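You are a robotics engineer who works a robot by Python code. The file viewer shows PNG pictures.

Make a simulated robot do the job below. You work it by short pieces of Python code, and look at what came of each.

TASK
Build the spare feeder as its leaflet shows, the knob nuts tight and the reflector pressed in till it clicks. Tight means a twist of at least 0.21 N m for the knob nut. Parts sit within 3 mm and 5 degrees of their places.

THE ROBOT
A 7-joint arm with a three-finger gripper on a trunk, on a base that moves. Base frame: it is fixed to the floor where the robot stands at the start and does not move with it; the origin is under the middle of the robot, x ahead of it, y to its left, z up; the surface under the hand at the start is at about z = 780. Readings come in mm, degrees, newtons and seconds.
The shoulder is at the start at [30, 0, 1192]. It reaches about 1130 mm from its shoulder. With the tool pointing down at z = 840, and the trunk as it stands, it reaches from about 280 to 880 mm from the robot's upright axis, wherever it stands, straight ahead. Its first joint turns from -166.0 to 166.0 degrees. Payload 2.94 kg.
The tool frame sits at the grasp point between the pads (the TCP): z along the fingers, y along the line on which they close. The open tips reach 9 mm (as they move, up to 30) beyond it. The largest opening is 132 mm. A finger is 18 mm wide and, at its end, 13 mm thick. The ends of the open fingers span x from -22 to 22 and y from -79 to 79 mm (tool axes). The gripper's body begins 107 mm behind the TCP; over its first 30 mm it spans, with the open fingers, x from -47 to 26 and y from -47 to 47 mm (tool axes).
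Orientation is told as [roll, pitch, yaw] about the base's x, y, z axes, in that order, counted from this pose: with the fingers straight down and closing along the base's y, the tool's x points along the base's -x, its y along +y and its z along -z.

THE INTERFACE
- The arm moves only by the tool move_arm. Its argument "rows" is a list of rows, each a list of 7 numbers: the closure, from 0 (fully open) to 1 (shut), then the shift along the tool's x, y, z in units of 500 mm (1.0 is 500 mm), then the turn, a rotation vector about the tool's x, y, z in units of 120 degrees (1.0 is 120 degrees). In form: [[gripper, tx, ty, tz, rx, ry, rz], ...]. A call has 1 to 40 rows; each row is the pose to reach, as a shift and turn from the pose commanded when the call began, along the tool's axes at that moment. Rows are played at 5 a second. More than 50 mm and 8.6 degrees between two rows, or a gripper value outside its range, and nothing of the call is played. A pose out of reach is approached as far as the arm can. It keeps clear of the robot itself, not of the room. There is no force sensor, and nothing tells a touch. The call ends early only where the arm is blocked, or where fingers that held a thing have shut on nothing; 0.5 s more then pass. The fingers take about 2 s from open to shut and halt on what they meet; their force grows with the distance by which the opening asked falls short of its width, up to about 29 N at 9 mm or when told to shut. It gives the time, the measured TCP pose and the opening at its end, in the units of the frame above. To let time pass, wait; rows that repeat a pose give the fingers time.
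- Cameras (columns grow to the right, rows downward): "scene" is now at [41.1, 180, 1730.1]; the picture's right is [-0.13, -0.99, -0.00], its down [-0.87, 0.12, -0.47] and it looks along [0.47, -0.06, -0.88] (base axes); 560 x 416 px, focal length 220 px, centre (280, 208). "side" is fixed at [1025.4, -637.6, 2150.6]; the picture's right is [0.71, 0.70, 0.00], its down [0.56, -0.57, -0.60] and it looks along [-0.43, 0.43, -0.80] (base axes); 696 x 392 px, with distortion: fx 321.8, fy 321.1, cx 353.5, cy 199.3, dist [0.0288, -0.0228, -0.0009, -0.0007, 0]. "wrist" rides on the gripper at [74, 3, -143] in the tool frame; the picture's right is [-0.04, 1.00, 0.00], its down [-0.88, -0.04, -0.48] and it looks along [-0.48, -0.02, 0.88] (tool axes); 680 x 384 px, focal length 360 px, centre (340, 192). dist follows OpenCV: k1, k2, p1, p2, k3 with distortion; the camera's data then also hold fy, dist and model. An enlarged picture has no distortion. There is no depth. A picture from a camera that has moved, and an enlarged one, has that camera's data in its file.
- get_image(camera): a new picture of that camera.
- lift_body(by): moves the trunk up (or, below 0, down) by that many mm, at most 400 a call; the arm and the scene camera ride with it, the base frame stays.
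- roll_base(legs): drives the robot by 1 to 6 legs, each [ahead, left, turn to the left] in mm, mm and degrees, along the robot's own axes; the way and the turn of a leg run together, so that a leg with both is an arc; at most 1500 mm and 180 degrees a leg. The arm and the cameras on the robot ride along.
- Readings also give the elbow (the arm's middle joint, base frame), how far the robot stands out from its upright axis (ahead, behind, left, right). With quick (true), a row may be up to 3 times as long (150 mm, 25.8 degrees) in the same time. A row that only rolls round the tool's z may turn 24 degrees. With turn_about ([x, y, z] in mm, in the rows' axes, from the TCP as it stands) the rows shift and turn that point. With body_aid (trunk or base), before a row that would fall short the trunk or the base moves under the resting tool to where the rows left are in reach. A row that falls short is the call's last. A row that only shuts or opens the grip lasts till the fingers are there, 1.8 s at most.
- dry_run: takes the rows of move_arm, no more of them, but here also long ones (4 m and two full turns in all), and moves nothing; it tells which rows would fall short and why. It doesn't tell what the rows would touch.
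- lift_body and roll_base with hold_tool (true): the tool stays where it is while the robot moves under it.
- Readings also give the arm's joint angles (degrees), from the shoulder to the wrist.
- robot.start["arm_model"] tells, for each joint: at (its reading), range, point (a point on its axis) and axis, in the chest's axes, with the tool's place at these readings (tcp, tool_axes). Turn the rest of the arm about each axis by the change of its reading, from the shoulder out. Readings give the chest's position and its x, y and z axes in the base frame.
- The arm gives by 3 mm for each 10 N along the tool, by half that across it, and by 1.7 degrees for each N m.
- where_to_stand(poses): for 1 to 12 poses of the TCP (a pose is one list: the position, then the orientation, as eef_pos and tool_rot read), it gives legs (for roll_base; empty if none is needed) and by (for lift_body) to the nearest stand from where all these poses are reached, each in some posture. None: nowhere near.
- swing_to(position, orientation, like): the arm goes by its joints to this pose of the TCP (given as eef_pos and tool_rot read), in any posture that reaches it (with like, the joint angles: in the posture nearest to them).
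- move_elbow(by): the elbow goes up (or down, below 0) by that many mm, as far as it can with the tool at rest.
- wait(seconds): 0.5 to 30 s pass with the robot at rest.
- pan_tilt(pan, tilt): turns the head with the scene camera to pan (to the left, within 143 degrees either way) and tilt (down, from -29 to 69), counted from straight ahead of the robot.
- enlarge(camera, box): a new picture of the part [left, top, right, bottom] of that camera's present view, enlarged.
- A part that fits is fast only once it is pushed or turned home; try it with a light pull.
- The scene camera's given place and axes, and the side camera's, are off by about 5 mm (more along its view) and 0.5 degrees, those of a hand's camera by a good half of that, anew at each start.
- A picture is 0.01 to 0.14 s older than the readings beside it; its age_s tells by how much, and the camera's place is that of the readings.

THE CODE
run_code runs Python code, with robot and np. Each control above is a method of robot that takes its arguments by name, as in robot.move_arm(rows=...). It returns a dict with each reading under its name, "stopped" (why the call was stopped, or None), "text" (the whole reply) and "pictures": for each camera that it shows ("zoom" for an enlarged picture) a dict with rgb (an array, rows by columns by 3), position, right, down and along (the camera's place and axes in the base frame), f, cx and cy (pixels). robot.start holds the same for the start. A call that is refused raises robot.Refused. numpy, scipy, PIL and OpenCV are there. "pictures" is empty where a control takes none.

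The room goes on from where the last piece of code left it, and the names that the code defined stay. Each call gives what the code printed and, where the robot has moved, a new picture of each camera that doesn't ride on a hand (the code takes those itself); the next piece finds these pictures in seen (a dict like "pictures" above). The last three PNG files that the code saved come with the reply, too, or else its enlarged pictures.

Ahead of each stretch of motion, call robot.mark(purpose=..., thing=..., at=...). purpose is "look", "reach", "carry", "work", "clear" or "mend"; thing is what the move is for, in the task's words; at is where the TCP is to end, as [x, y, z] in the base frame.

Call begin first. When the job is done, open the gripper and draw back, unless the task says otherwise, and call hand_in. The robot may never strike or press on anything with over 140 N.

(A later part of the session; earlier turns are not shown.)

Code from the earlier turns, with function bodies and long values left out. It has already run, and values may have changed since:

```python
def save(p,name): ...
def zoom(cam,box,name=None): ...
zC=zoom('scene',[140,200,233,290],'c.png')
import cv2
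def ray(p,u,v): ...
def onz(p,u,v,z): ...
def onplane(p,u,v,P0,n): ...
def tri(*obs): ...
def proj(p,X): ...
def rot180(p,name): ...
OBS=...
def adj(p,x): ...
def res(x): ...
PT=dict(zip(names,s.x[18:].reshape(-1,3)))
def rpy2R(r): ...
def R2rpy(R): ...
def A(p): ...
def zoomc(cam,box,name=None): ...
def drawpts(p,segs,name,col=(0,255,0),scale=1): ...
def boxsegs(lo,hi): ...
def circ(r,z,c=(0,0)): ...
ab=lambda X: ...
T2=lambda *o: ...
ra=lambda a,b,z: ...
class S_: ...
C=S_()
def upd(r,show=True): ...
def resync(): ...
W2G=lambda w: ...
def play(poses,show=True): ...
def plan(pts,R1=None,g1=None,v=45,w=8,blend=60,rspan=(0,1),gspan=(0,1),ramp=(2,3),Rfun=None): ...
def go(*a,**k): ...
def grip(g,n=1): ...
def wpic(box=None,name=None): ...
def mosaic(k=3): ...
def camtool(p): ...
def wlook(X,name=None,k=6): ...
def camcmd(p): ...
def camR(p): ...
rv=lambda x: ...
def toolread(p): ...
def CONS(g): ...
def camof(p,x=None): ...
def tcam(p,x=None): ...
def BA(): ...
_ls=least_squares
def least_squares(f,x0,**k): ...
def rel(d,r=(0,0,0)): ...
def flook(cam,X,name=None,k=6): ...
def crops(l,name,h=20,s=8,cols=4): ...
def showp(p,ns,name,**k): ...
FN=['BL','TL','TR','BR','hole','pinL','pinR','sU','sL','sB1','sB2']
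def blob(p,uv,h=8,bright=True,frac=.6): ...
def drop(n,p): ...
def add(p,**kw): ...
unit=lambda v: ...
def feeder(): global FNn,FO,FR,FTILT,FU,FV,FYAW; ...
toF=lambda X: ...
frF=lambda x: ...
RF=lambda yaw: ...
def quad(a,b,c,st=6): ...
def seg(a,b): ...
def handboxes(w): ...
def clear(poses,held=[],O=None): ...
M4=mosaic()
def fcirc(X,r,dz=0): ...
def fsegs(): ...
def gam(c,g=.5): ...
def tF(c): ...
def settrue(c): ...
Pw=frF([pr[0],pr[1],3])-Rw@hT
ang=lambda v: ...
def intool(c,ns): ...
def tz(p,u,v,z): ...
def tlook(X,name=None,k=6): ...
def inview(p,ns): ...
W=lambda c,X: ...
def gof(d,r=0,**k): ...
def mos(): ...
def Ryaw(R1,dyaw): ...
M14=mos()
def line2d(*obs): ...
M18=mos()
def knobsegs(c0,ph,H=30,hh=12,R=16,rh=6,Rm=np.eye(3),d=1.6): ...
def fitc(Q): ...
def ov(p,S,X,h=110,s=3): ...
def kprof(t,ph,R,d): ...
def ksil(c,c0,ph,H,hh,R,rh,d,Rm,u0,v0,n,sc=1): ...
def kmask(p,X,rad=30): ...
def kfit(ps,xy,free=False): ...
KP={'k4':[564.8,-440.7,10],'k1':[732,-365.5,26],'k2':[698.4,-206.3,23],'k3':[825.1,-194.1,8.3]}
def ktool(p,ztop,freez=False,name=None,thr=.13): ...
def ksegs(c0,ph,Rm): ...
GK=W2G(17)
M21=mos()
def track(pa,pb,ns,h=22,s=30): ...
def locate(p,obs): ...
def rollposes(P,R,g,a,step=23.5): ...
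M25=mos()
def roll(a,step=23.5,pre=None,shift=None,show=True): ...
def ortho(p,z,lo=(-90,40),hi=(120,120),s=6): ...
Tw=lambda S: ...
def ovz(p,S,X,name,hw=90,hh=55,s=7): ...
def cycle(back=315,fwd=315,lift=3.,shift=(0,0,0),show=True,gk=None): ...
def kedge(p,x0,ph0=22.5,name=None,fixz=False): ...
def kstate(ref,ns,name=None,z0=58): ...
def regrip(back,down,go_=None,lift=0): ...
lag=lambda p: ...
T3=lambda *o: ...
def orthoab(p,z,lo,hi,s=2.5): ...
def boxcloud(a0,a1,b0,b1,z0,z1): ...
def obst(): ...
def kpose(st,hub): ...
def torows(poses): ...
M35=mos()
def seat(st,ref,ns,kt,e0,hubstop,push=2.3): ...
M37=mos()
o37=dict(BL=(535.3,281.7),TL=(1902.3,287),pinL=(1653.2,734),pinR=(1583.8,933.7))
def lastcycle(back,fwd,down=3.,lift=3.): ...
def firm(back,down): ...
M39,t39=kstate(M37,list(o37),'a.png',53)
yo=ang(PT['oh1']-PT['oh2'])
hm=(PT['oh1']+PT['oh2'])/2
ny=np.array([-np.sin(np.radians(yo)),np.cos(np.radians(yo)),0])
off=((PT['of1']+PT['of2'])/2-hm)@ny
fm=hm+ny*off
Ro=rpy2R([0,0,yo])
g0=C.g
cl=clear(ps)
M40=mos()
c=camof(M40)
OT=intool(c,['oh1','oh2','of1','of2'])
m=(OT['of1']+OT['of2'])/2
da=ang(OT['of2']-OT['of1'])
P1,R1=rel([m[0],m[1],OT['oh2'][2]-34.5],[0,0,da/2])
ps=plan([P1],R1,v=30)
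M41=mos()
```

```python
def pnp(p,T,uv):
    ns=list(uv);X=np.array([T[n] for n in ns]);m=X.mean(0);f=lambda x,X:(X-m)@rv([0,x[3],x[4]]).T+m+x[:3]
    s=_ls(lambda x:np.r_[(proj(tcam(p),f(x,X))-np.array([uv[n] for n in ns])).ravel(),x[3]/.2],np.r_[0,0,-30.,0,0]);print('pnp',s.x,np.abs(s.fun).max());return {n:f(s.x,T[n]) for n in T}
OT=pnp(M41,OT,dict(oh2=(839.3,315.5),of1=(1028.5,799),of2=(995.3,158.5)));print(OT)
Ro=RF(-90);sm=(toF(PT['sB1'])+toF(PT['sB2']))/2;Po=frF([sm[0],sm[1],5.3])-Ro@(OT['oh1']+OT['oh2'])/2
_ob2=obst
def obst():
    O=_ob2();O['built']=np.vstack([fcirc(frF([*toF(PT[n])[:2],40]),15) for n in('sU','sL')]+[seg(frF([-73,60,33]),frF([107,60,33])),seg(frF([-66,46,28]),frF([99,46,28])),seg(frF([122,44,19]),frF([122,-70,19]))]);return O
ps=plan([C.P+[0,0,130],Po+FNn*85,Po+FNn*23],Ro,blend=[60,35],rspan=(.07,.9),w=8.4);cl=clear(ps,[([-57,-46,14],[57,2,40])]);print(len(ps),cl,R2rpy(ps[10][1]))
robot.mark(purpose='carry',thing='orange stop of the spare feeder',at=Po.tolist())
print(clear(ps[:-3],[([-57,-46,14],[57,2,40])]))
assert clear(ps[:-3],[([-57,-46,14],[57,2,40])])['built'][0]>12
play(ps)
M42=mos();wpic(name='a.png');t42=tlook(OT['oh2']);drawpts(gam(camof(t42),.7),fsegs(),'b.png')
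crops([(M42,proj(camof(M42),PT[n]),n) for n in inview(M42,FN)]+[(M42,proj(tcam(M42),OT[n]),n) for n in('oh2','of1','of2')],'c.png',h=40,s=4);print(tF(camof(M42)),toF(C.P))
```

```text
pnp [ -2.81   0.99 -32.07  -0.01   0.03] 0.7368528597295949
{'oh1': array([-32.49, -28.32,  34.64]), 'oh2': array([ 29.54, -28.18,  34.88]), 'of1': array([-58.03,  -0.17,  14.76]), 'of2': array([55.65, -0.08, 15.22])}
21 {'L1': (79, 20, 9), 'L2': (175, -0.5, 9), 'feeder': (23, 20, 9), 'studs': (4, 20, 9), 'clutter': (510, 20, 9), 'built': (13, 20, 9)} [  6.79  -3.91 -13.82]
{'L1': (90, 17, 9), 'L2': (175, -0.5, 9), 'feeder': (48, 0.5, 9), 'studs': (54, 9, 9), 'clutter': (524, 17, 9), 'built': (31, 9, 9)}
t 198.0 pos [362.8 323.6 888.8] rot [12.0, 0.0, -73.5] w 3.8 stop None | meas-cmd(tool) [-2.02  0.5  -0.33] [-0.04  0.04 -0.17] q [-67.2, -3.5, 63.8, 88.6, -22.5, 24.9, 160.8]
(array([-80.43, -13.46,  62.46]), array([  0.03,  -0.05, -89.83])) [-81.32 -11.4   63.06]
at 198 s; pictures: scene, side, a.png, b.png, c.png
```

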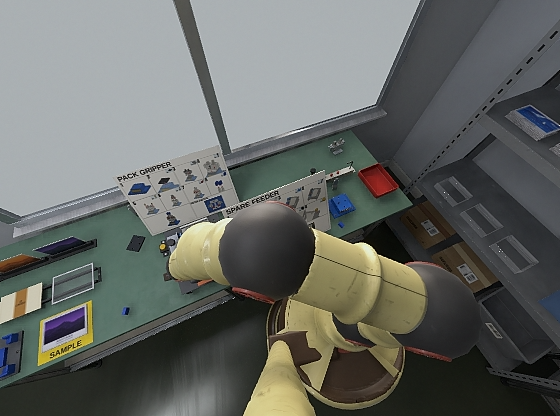

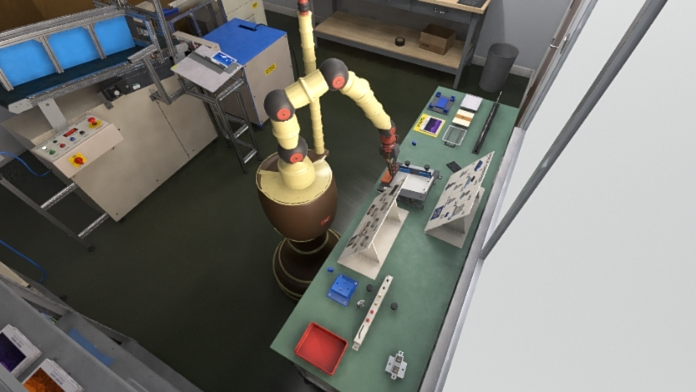

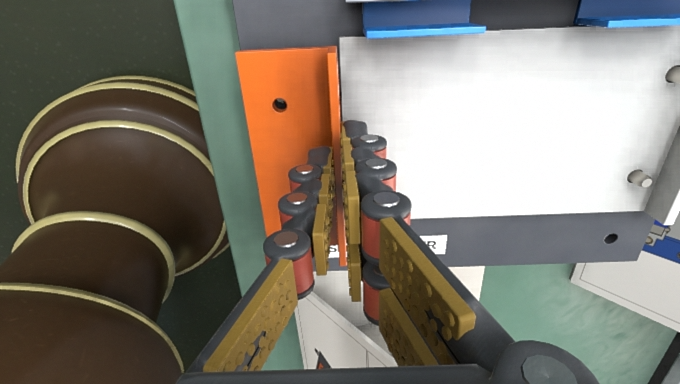

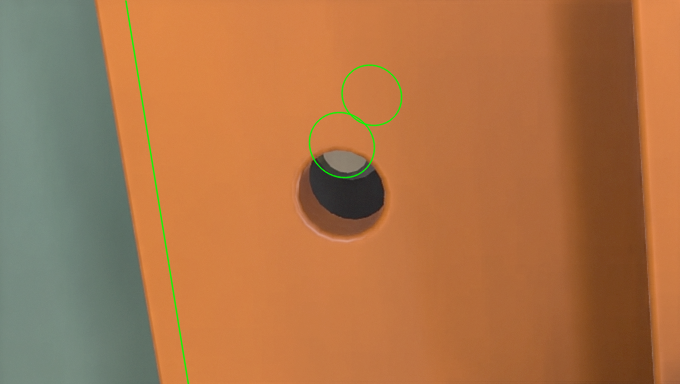

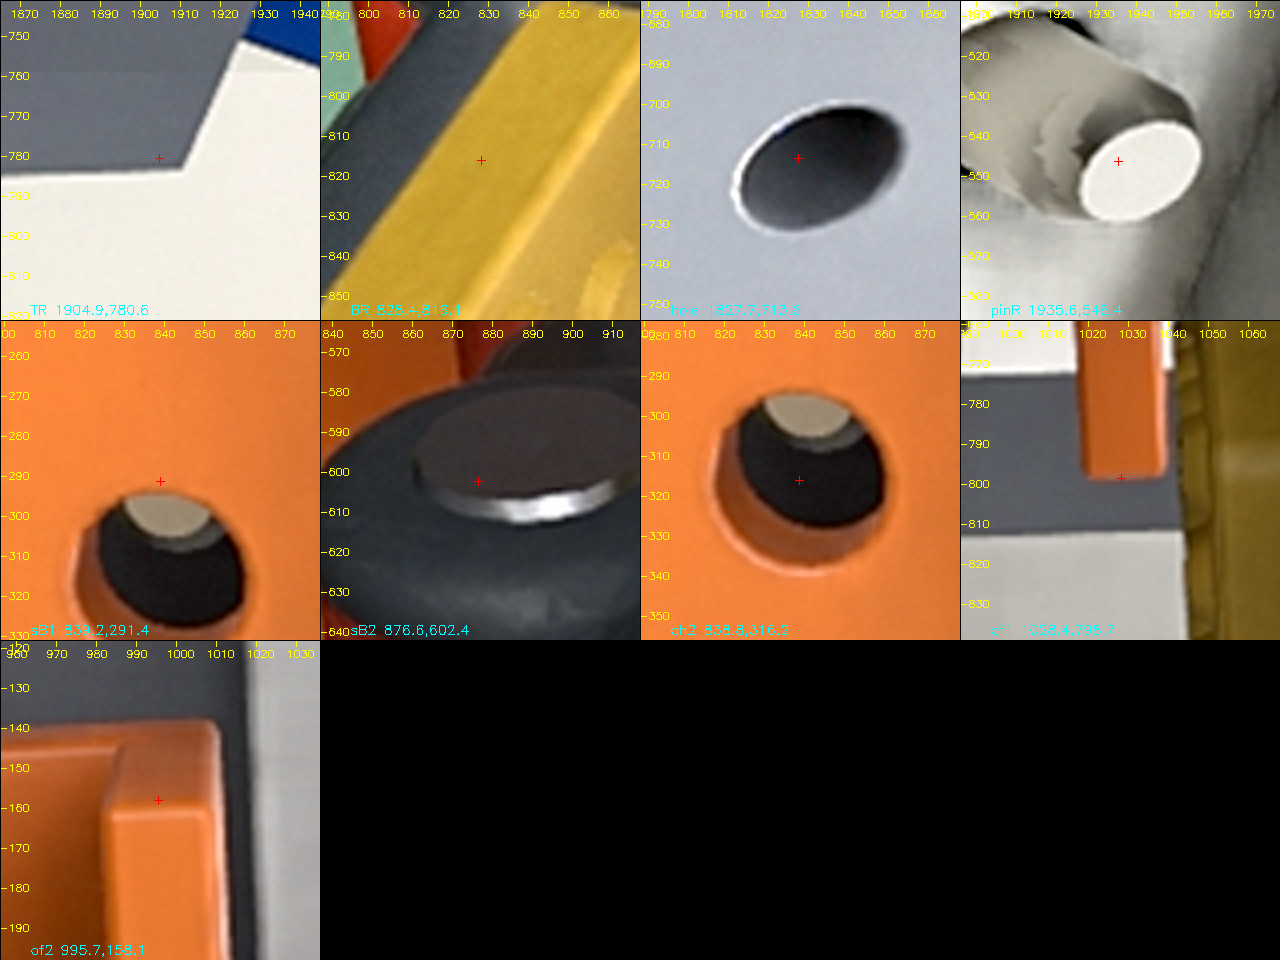

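```python
o42=dict(TR=(1910.7,783.3),hole=(1832.7,715.8),pinR=(1941.2,548.8),sB1=(841,294))
c=locate(M42,o42);add(M42,**o42)
for h,n in((OT['oh2'],'sB1'),(OT['oh1'],'sB2')): print(n,W(c,h)-toF(PT[n]),'cmd',toF(C.P+C.R@h)-toF(PT[n]))
g=M42['rgb'].mean(2)
for v in(125,150,190):
    row=g[v,1014:1030];u=1014+np.argmax(np.diff(row))+1;print('sheet edge',toF(onplane(c,u,v,frF([0,0,2.5]),FNn)))
print('flange outer',W(c,[55,2,39]))
```

```text
located ['TR', 'hole', 'pinR', 'sB1'] res 0.9 [-80.87 -13.26  61.55] [  0.01  -0.04 -89.88] cmd [-81.32 -11.4   63.06] act-cmd [ 0.45 -1.85 -1.51]
sB1 [ 0.46 -1.94  7.38] cmd [0.07 0.   8.92]
sB2 [ 0.45 -1.94  7.66] cmd [-0.07 -0.    9.15]
sheet edge [-78.02  42.13   2.5 ]
sheet edge [-77.85  38.02   2.5 ]
sheet edge [-78.13  31.29   2.5 ]
flange outer [-78.98  41.72  22.51]
at 198 s; pictures: none, as the robot has not moved
```

```python
gof([-.2,.5,-2],v=8)
M43=mos();c=locate(M43,track(M42,M43,['TR','hole','pinR'],h=16,s=16));e=W(c,OT['oh2'])-toF(PT['sB1']);print(e)
t43=tlook(OT['oh2']);drawpts(gam(camof(t43),.7),fsegs(),'a.png')
if np.hypot(*e[:2])<1.0:
    gof([[-.7*e[0]-.1,-.7*e[1],-1.2],[-.7*e[0]-.1,-.7*e[1],-(W(c,OT['oh2'])[2]-4.8)]],v=9,blend=.6)
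    t44=tlook(OT['oh2']+[0,15,0],'b.png',k=3);M44=mos();c=locate(M44,track(M42,M44,['TR','hole','pinR'],h=16,s=16));print(W(c,OT['oh2']));flook('side',Po+[0,0,-30],'c.png')
```

```text
t 198.6 pos [364.3 324.2 885. ] rot [11.9, 0.0, -73.5] w 3.8 stop None | meas-cmd(tool) [-2.36  1.49  1.72] [ 0.06  0.04 -0.17] q [-67.2, -3.3, 63.9, 88.5, -22.4, 24.8, 160.8]
located ['TR', 'hole', 'pinR'] res 1.0 [-81.22 -13.15  60.23] [ -0.11   0.01 -89.85] cmd [-81.52 -10.9   61.06] act-cmd [ 0.3  -2.25 -0.83]
[ 0.03 -1.81  6.16]
at 199 s; pictures: scene, side, a.png
```

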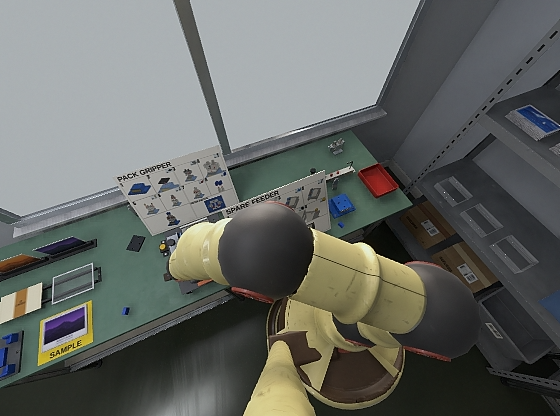

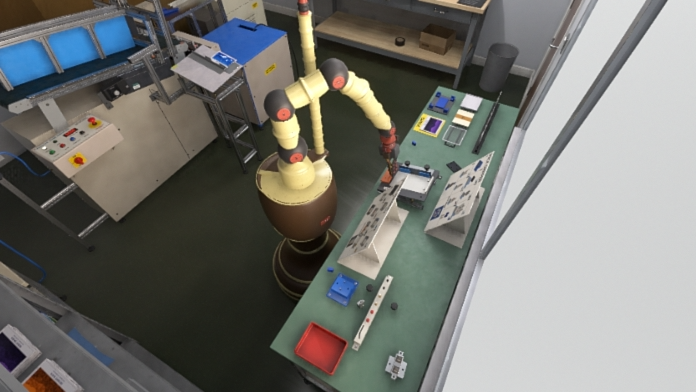

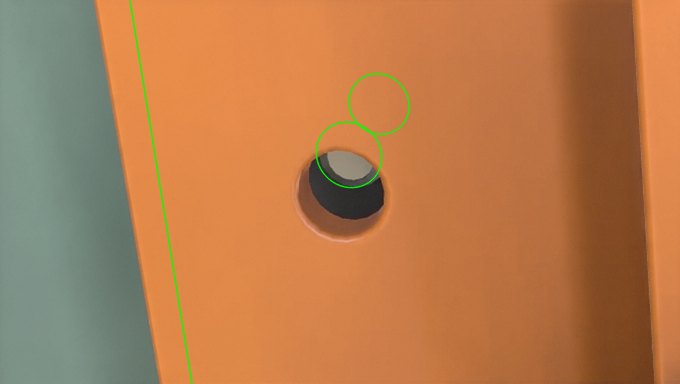

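```python
gof([0,1.1,0],v=8)
M43=mos();c=locate(M43,track(M42,M43,['TR','hole','pinR'],h=16,s=16));e=W(c,OT['oh2'])-toF(PT['sB1']);print(e)
t43=tlook(OT['oh2']);drawpts(gam(camof(t43),.7),fsegs(),'a.png')
if np.hypot(*e[:2])<1.1:
    gof([[-.5*e[0]-.1,-.5*e[1],-1.],[-.5*e[0]-.1,-.5*e[1],-(W(c,OT['oh2'])[2]-4.8)]],v=9,blend=.5)
    t44=tlook(OT['oh2']+[0,15,0],'b.png',k=3);M44=mos();c=locate(M44,track(M42,M44,['TR','hole','pinR'],h=16,s=16));print(W(c,OT['oh2']));flook('side',Po+[0,0,-30],'c.png')
```

```text
t 199.1 pos [362.7 326.  884.3] rot [12.0, -0.2, -73.5] w 3.8 stop None | meas-cmd(tool) [-1.29  0.34  2.19] [-0.04 -0.16 -0.21] q [-67.4, -3.0, 63.7, 88.1, -22.5, 25.1, 160.9]
located ['TR', 'hole', 'pinR'] res 1.2 [-81.   -10.64  59.91] [ -0.01  -0.18 -89.8 ] cmd [-81.52  -9.8   61.06] act-cmd [ 0.52 -0.84 -1.15]
[0.28 0.56 5.69]
t 200.5 pos [366.  327.  867.2] rot [12.0, 0.1, -73.4] w 3.8 stop None | meas-cmd(tool) [-0.98  0.41 -0.51] [-0.04  0.15 -0.25] q [-67.1, -1.2, 65.1, 86.5, -23.7, 23.4, 162.0]
located ['TR', 'hole'] res 0.8 [-81.23 -10.95  41.01] [  0.     0.12 -89.77] cmd [-81.76 -10.08  40.91] act-cmd [ 0.53 -0.87  0.1 ]
[-109.52   18.55    6.19]
at 201 s; pictures: scene, side, a.png, b.png, c.png
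```

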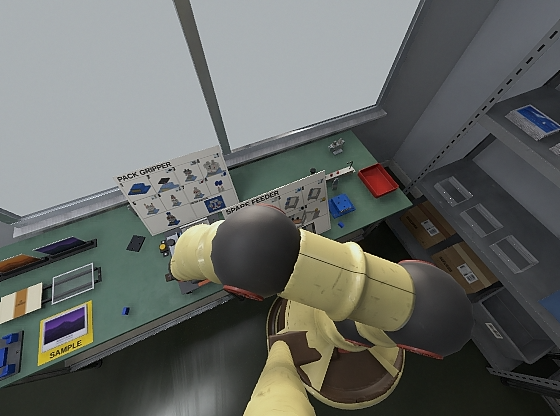

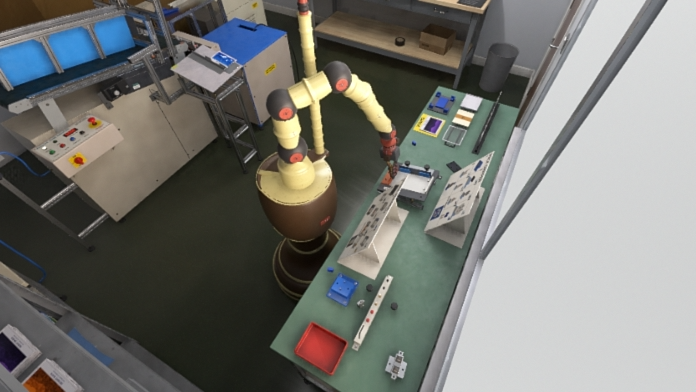

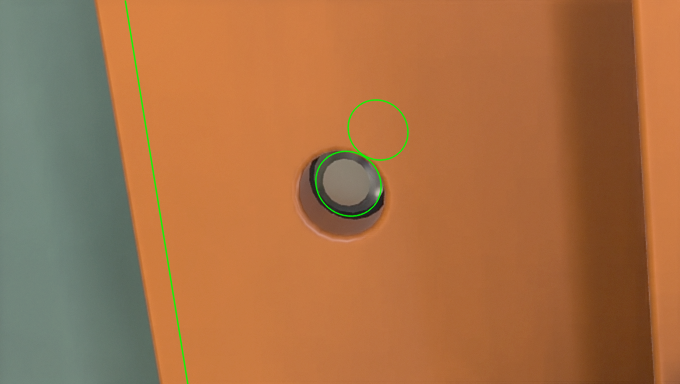

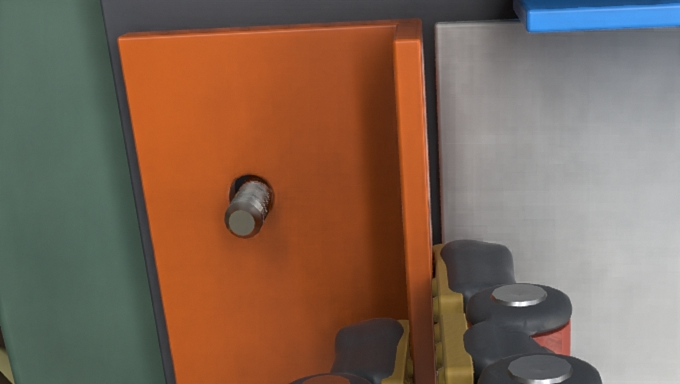

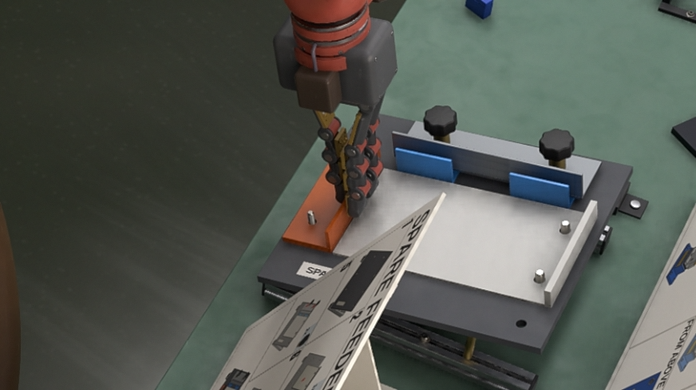

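```python
kx=np.array(KP['k2'][:2]);Rk=rpy2R([0,0,45]);g0=C.g;C.g=W2G(19)
ps=plan([C.P+FNn*70,ra(690,170,985),ra(690,-420,960),np.r_[kx,895],np.r_[kx,854]],Rk,g1=W2G(40),blend=[32,90,70,20],rspan=(.06,.75),gspan=(.4,.5));cl=clear(ps);print(len(ps),cl,clear(ps[:16]));C.g=g0
for p in ps[-8:]:print(ab(p[0]))
assert cl['L1'][0]>15 and cl['L2'][0]>30 and cl['clutter'][0]>15 and clear(ps[:16])['L1'][0]>30
robot.mark(purpose='clear',thing='orange stop of the spare feeder',at=(C.P+FNn*45).tolist())
grip(W2G(19))
robot.mark(purpose='reach',thing='third knob nut',at=[*kx.tolist(),835])
ps=plan([C.P+FNn*70,ra(690,170,985),ra(690,-420,960),np.r_[kx,895],np.r_[kx,854]],Rk,g1=W2G(40),blend=[32,90,70,20],rspan=(.06,.75),gspan=(.4,.5),ramp=(2,6))
play(ps)
tk=tlook([0,0,50],k=4);zt=(camof(tk)['tP'][2]+C.P[2])/2-779.4;print(zt,kedge(tk,[0,0,zt],name='a.png'),kedge(tk,[0,0,zt],fixz=True));flook('side',np.r_[kx,1000],'b.png',k=4);s45=flook('scene',[450,363,840],'c.png',k=5);print(toolread(tk)[0]-C.P)
```

```text
25 {'L1': (21, 22, 0), 'L2': (80, 10.5, 5), 'feeder': (18, -0.5, 5), 'studs': (20, -0.5, 6), 'clutter': (19, 24, 6), 'built': (34, -0.5, 5)} {'L1': (58, 5.5, 0), 'L2': (80, 10.5, 5), 'feeder': (18, -0.5, 5), 'studs': (20, -0.5, 6), 'clutter': (140, 15, 6), 'built': (34, -0.5, 5)}
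[ 690.   -289.45  965.53]
[ 690.   -334.02  963.64]
[ 687.85 -378.32  959.95]
[ 666.65 -408.95  940.76]
[ 633.08 -401.88  912.72]
[ 613.35 -395.61  887.3 ]
[ 611.74 -395.09  865.15]
[ 611.74 -395.09  854.  ]
t 201.3 pos [367.  327.6 866.8] rot [11.9, 0.1, -73.4] w 18.8 stop None | meas-cmd(tool) [-0.68  1.43  0.12] [ 0.06  0.15 -0.25] q [-66.9, -1.1, 65.1, 86.5, -23.6, 23.3, 161.7]
t 207.8 pos [ 697.2 -207.5  853.4] rot [-0.1, 0.0, 45.0] w 40.0 stop None | meas-cmd(tool) [ 1.7 -0.   0.6] [ 0.1  0.  -0. ] q [9.7, 19.2, 48.9, 77.2, 0.0, 34.3, -54.6]
74.70689598021033 [ 0.69 -0.9  77.24 23.69] [ 1.66 -0.83 74.71 23.76]
[-0.77  0.1   0.21]
at 208 s; pictures: scene, side, a.png, b.png, c.png
```

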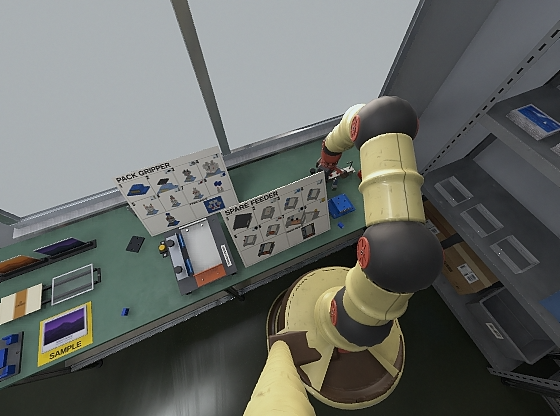

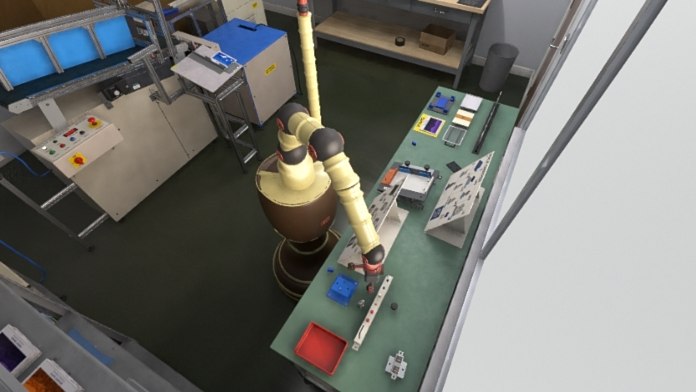

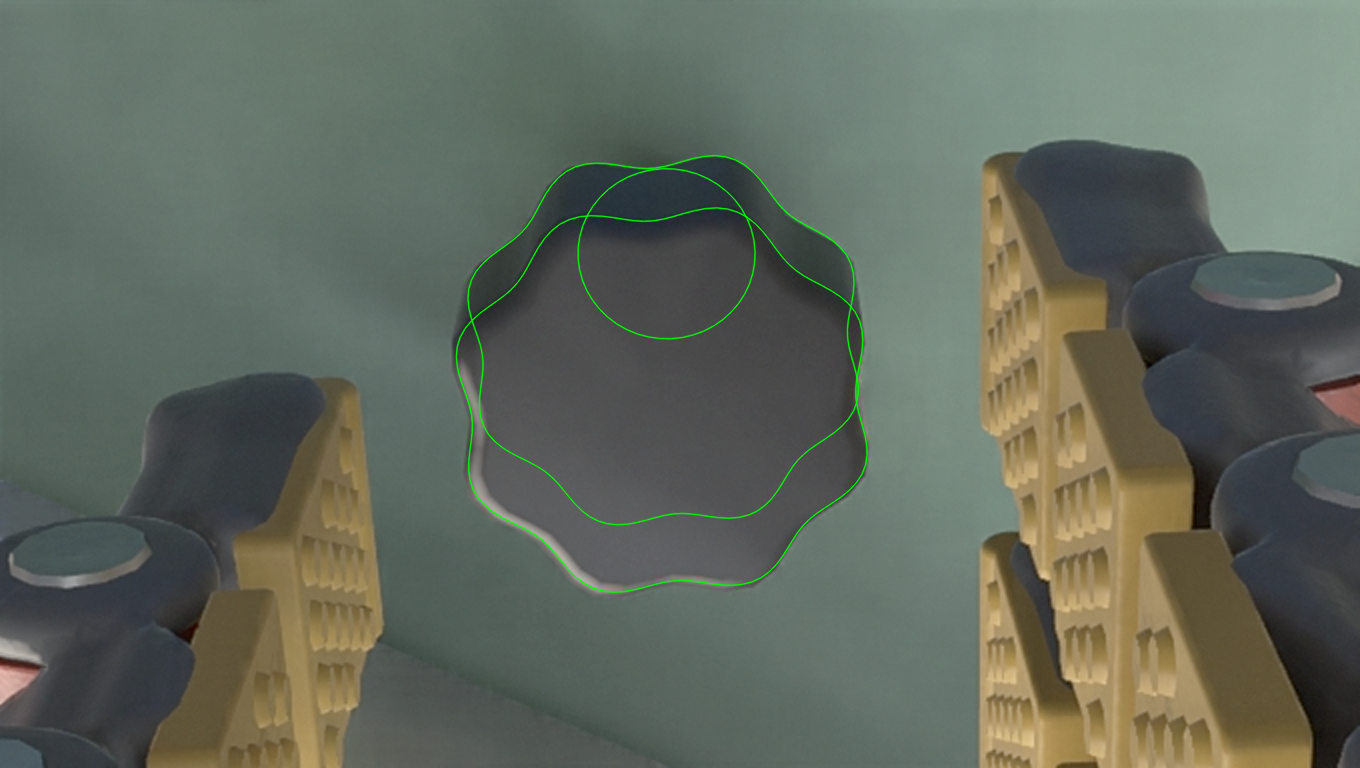

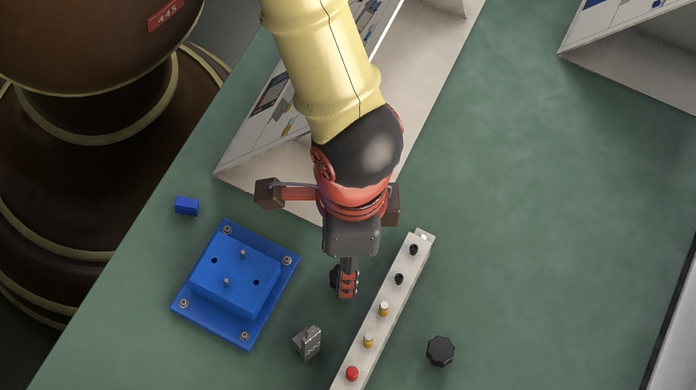

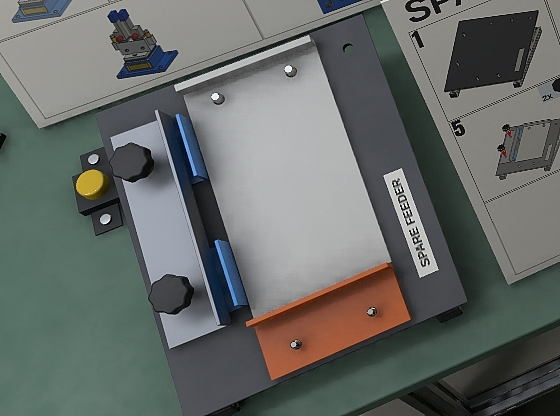

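```python
P1,R1=rel([1.3,-.8,21.3])
ps=plan([P1],R1,v=20);play(ps+[(P1,R1,GK)])
tk2=tlook([0,0,40],k=4);kt=kedge(tk2,[0,0,53.6],fixz=True);print(kt)
assert 26<C.w<29 and np.hypot(*kt[:2])<1.6
kt=kt[:3];OFF=np.array([.4,-.4,-.8])
Rk=RF(230);Pk=kpose('sB1',23)
ps=plan([C.P+[0,0,65],ra(690,-420,965),ra(690,170,1000),Pk+FNn*70,Pk],Rk,blend=[25,60,90,32],rspan=(.12,.94),w=6.5,Rfun=Ryaw(Rk,201),ramp=(3,3));cl=clear(ps,[([-15,-15,20],[15,15,54])]);print(len(ps),cl)
assert cl['L1'][0]>17 and cl['clutter'][0]>12 and cl['built'][0]>20
robot.mark(purpose='carry',thing='third knob nut',at=kpose('sB1',11).tolist())
play(ps)
M46=mos();wpic(name='a.png');t46=tlook([0,0,40],k=4);print(kedge(t46,[0,0,53.6]));drawpts(gam(camof(t46),.7),fsegs()+[fcirc(PT['sB1'],3,-13.2)],'b.png',scale=2);showp(M46,inview(M46,FN),'c.png',h=40,s=4);print(tF(camof(M46)),toF(C.P))
```

```text
t 209.5 pos [ 697.  -208.9  832.7] rot [0.1, 0.1, 45.0] w 27.6 stop None | meas-cmd(tool) [ 1.53 -0.05 -0.  ] [-0.1  0.1  0. ] q [9.9, 21.6, 49.4, 76.0, 0.0, 33.0, -54.8]
[ 0.69  0.32 53.6  23.38]
32 {'L1': (22, -0.5, 20), 'L2': (80, 15.5, 9), 'feeder': (23, 31, 9), 'studs': (4, 31, 9), 'clutter': (20, -0.5, 9), 'built': (34, 31, 5)}
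t 216.4 pos [320.2 345.9 894.3] rot [9.1, 7.8, -113.3] w 27.6 stop None | meas-cmd(tool) [-0.52 -3.33  1.46] [0.09 0.1  0.26] q [-73.0, 3.6, 51.7, 96.0, -25.1, 23.8, -150.5]
[ 0.18  0.25 54.44 23.06]
(array([-113.06,   20.08,   76.13]), array([  -0.11,   -0.  , -130.18])) [-110.65   18.21   77.4 ]
at 216 s; pictures: scene, side, a.png, b.png, c.png
```

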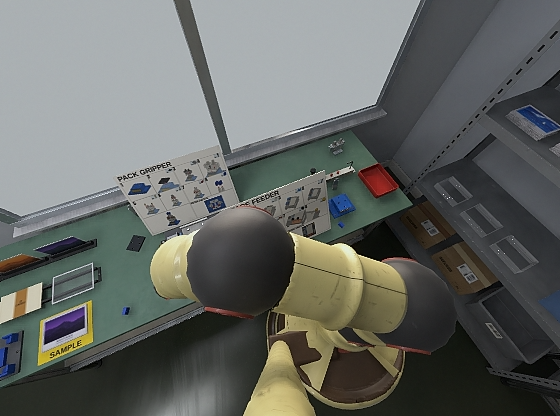

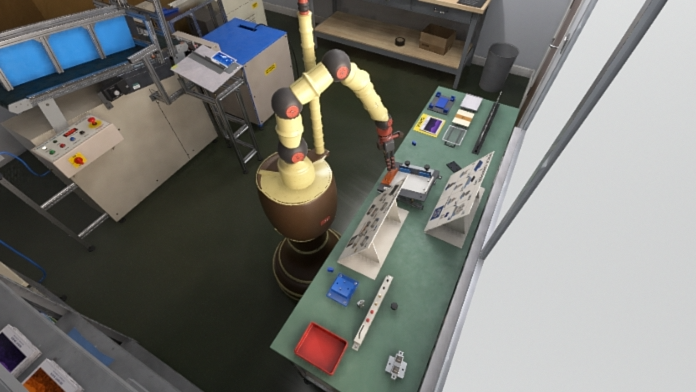

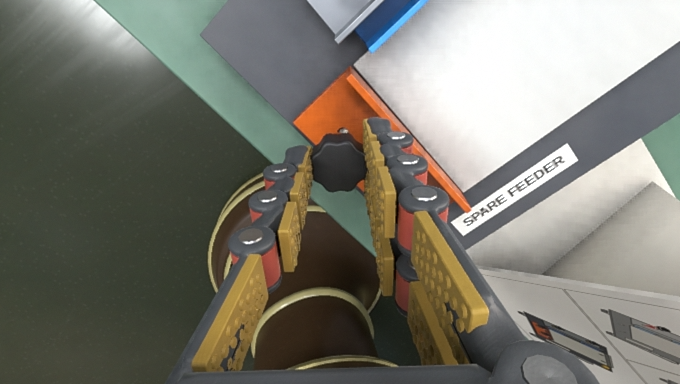

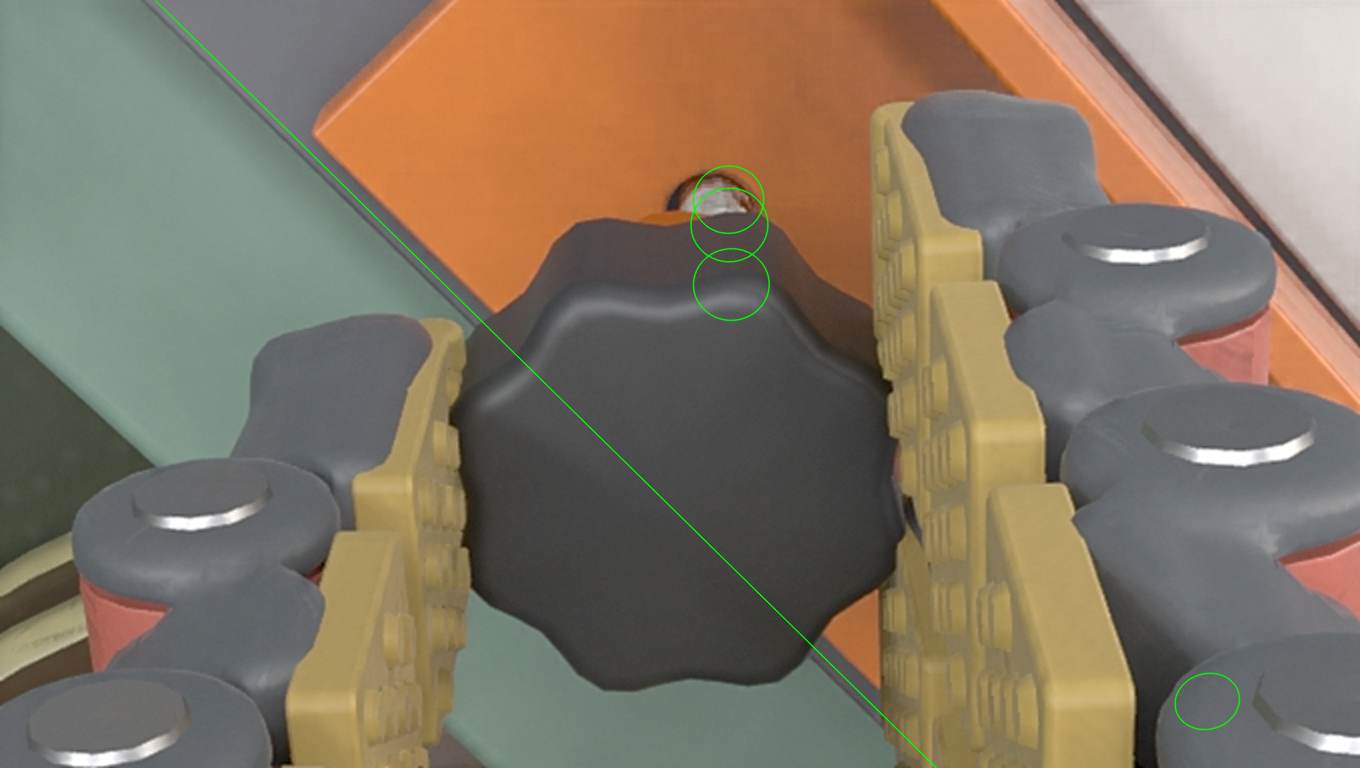

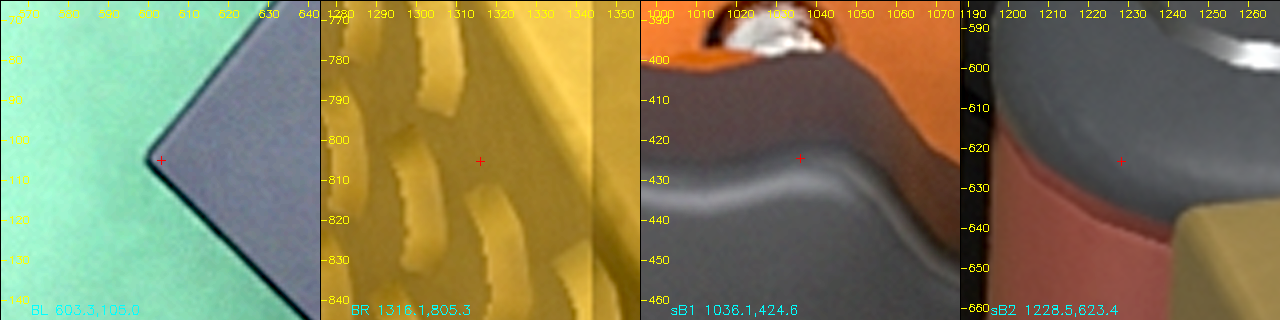

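```python
def cornersub(p,uv,w=5):
    g=np.asarray(p['rgb']).astype(np.float32).mean(2);q=np.float32([[uv]])-.5
    cv2.cornerSubPix(g,q,(w,w),(-1,-1),(3,40,.01));return q[0,0]+.5
LB={}
for n,uv in dict(lb1=(575*3,81*3),lb2=(603*3,80*3),lb3=(563*3,218*3),lb4=(538*3,218.5*3)).items():
    q=cornersub(M14,uv,7);PT[n]=onplane(camof(M14),*q,frF([0,0,.2]),FNn);OBS[n]=[(M14,*q)];print(n,q,toF(PT[n]));LB[n]=1
    for M in(M37,M25,M21,M35,M18):
        if inview(M,[n]):
            e=proj(camof(M),PT[n]);q=cornersub(M,e,7)
            if np.abs(q-e).max()<3 and np.abs(q-e).max()>1e-3: add(M,**{n:q});print('   ',q-e)
LB=list(LB);o46={n:cornersub(M46,proj(camof(M46),PT[n]),8) for n in LB};o46['BL']=(599.7,105)
crops([(M46,o46[n],n) for n in o46],'a.png',h=30,s=4,cols=5)
c=locate(M46,o46);kt=np.array([.3,.22,54.2]);print('hub-stud',W(c,kt)-toF(PT['sB1']))
```

```text
lb1 [1721.89  243.35] [ -8.61 -86.07   0.2 ]
    [0.59 0.91]
    [-0.27  0.81]
    [0.53 0.35]
    [1.47 0.99]
lb2 [1810.22  239.21] [  -8.58 -102.16    0.2 ]
    [-0.04  0.94]
    [0.33 0.99]
    [0.71 0.57]
    [1.46 1.18]
lb3 [1687.76  652.29] [ -98.79 -102.1     0.2 ]
    [0.42 0.96]
lb4 [1615.61  654.7 ] [-98.7  -86.07   0.2 ]
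    [-0.    0.36]
    [0.51 1.93]
located ['lb1', 'lb2', 'lb3', 'lb4', 'BL'] res 0.8 [-112.42   19.6    76.25] [  -0.11    0.   -130.14] cmd [-110.65   18.21   77.4 ] act-cmd [-1.76  1.39 -1.15]
hub-stud [-2.57  1.62  2.79]
at 216 s; pictures: a.png
```

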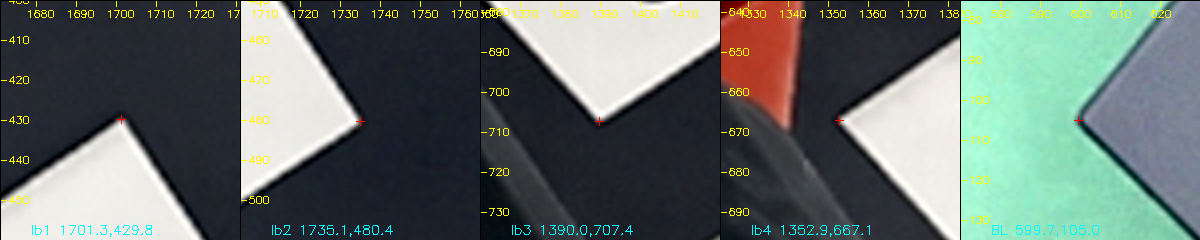

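```python
add(M46,**o46);_FN=FN
def seat(st,ref,ns,kt,e0,hubstop,push=2.3):
    e=np.array(e0)
    for i in range(3):
        d=np.hypot(*e[:2])
        if d<.9: break
        f=max(.5,(d-1.5)/d) if i==0 else .7
        gof([-f*e[0],-f*e[1],-max(0,e[2]-1.3)],v=8)
        M=mos();c=locate(M,track(ref,M,ns,h=12,s=16));e=W(c,kt)-toF(PT[st]);print('hub-stud',e)
        if np.hypot(*e[:2])<1.25: break
    assert np.hypot(*e[:2])<1.3
    dz=e[2]+toF(PT[st])[2]-hubstop+push
    gof([[-.6*e[0],-.6*e[1],-1.2],[-.6*e[0],-.6*e[1],-dz]],v=6,blend=.6)
    return kstate(ref,ns,'a.png',kt[2])
M47,t47=seat('sB1',M46,list(o46),kt,W(c,kt)-toF(PT['sB1']),10.8)
```

```text
t 217.1 pos [323.9 344.3 892.9] rot [9.0, 7.8, -113.3] w 27.6 stop None | meas-cmd(tool) [-0.93 -1.1   1.98] [0.19 0.1  0.26] q [-72.6, 3.7, 51.7, 96.1, -25.1, 23.6, -150.8]
located ['lb1', 'lb2', 'lb3', 'lb4', 'BL'] res 0.3 [-110.47   17.84   75.57] [  -0.2     0.06 -130.17] cmd [-109.35   17.39   75.91] act-cmd [-1.12  0.45 -0.34]
hub-stud [-0.66 -0.04  2.11]
t 218.3 pos [326.1 346.2 884.5] rot [9.0, 7.8, -113.4] w 27.6 stop None | meas-cmd(tool) [ 0.26 -1.51 -2.13] [0.17 0.09 0.36] q [-72.2, 4.8, 52.2, 95.2, -25.7, 22.7, -150.4]
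located ['lb1', 'lb2', 'lb3', 'lb4', 'BL'] res 1.1 [-109.65   18.56   65.47] [  -0.18    0.   -130.21] cmd [-108.96   17.41   63.04] act-cmd [-0.69  1.14  2.43]
knob in tool [ 0.17  0.21 54.61 22.83] hub [-109.5    18.66   10.86]
at 218 s; pictures: scene, side, a.png
```

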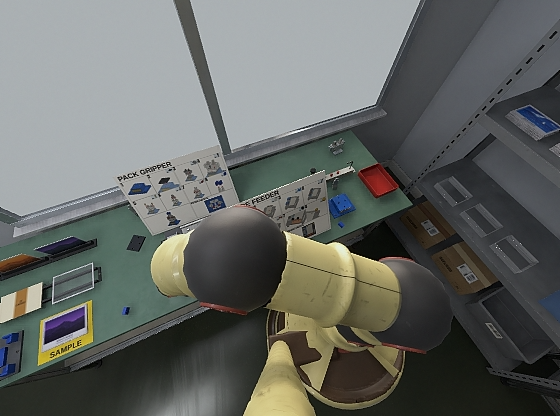

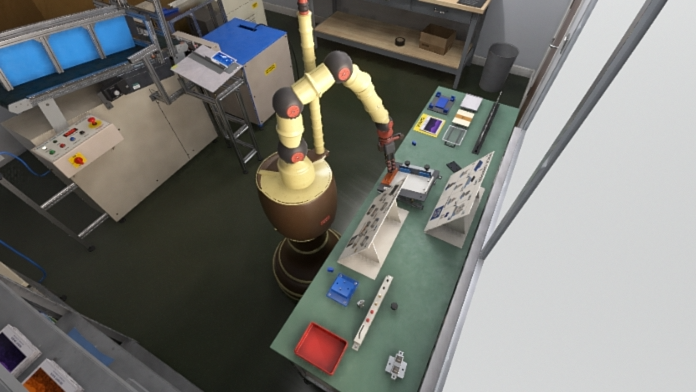

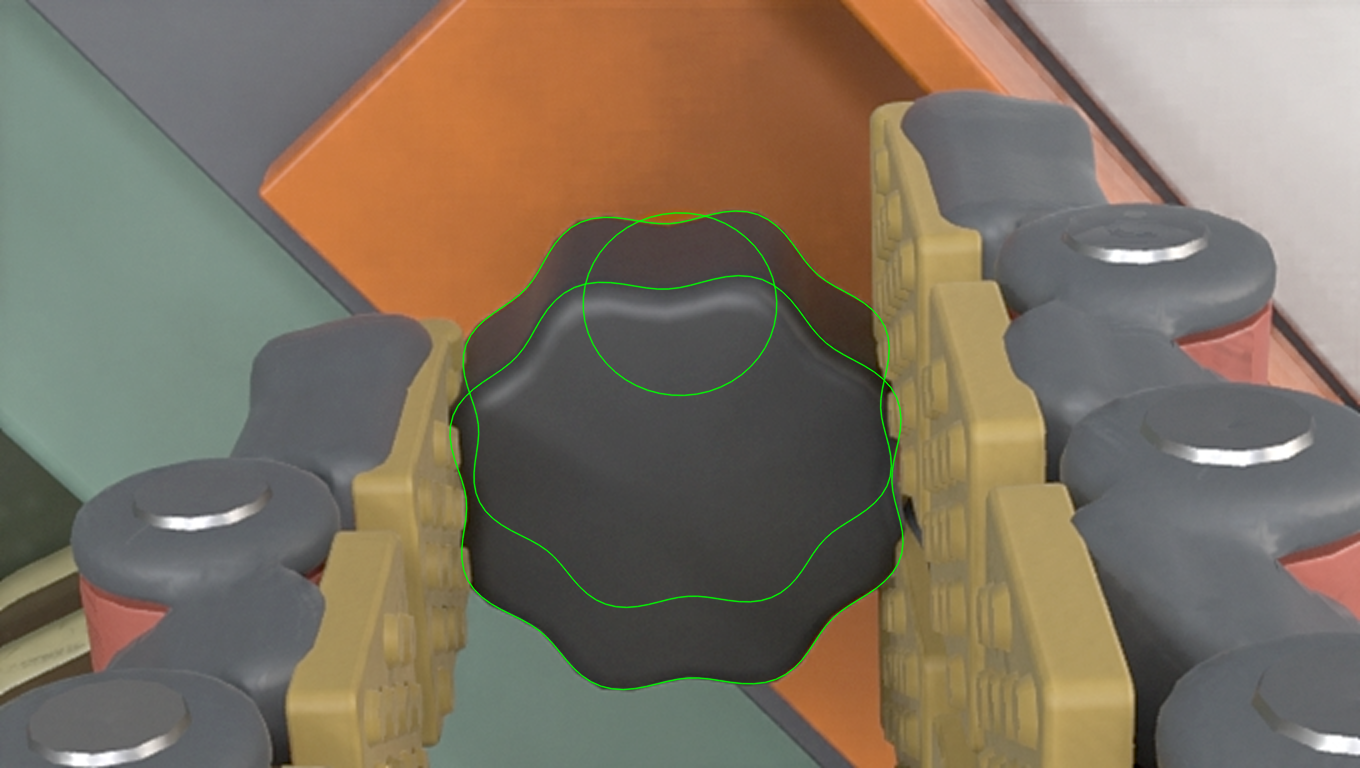

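```python
def rundown(shift):
    roll(302);t=tlook([0,0,40],k=4);print(kedge(t,[0,0,54]),tF(camof(t))[0],lag(t))
    for i in range(4):
        if C.r['stopped'] or not 26<C.w<29 or lag(t)[2]<-.38: break
        cycle(302,302,lift=2,shift=shift if i==0 else (0,0,0),gk=1. if i==3 else GK);t=tlook([0,0,40],k=4);print(kedge(t,[0,0,53],name='b.png'),tF(camof(t))[0],lag(t))
    return t
robot.mark(purpose='work',thing='third knob nut',at=C.P.tolist())
t48=rundown((-.5,.8,-1.7))
M48=mos();wpic(name='a.png');showp(M48,inview(M48,FN+LB),'c.png',h=40,s=4)
```

```text
t 221.6 pos [326.9 345.7 884.4] rot [11.4, -3.5, -55.9] w 27.6 stop None | meas-cmd(tool) [ 0.57 -0.23 -1.9 ] [-0.02  0.2  -0.1 ] q [-72.3, -15.7, 85.2, 71.0, -17.8, 33.7, 142.4]
[ 0.13  0.22 54.71 22.52] [-109.78   17.68   64.65] [ 0.    0.18 -0.14]
t 230.5 pos [327.9 346.7 878.2] rot [11.1, -3.6, -56.0] w 27.9 stop None | meas-cmd(tool) [0.32 0.14 2.73] [ 0.29  0.08 -0.02] q [-72.3, -12.2, 81.0, 74.0, -18.8, 31.9, 143.7]
[-0.14  0.16 50.58 35.53] [-109.23   17.75   59.11] [ 0.27  0.02 -0.01]
t 238.9 pos [327.3 346.6 879.5] rot [11.4, -3.5, -55.9] w 27.5 stop None | meas-cmd(tool) [ 0.49 -0.15  1.33] [-0.02  0.2  -0.1 ] q [-72.3, -10.6, 77.8, 76.7, -19.6, 30.5, 144.4]
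[ 0.65  0.25 53.31  3.69] [-109.82   18.09   60.32] [-0.01  0.12 -0.16]
t 247.0 pos [328.  345.9 880. ] rot [11.4, -3.6, -56.1] w 27.5 stop None | meas-cmd(tool) [-0.51  0.13  0.94] [-0.    0.06  0.07] q [-72.2, -9.0, 75.4, 78.4, -19.9, 29.7, 144.9]
[ 0.22  0.21 53.55 16.49] [-108.95   17.88   61.22] [0.08 0.03 0.04]
t 255.2 pos [327.8 345.2 883.3] rot [11.2, -3.6, -55.5] w 27.3 stop None | meas-cmd(tool) [-1.19  0.22 -2.37] [ 0.16  0.18 -0.51] q [-72.3, -8.4, 73.7, 79.9, -20.3, 29.1, 144.9]
[ 0.4   0.23 56.5  21.82] [-108.89   16.8    63.43] [ 0.1   0.18 -0.56]
at 255 s; pictures: scene, side, b.png, a.png, c.png
```

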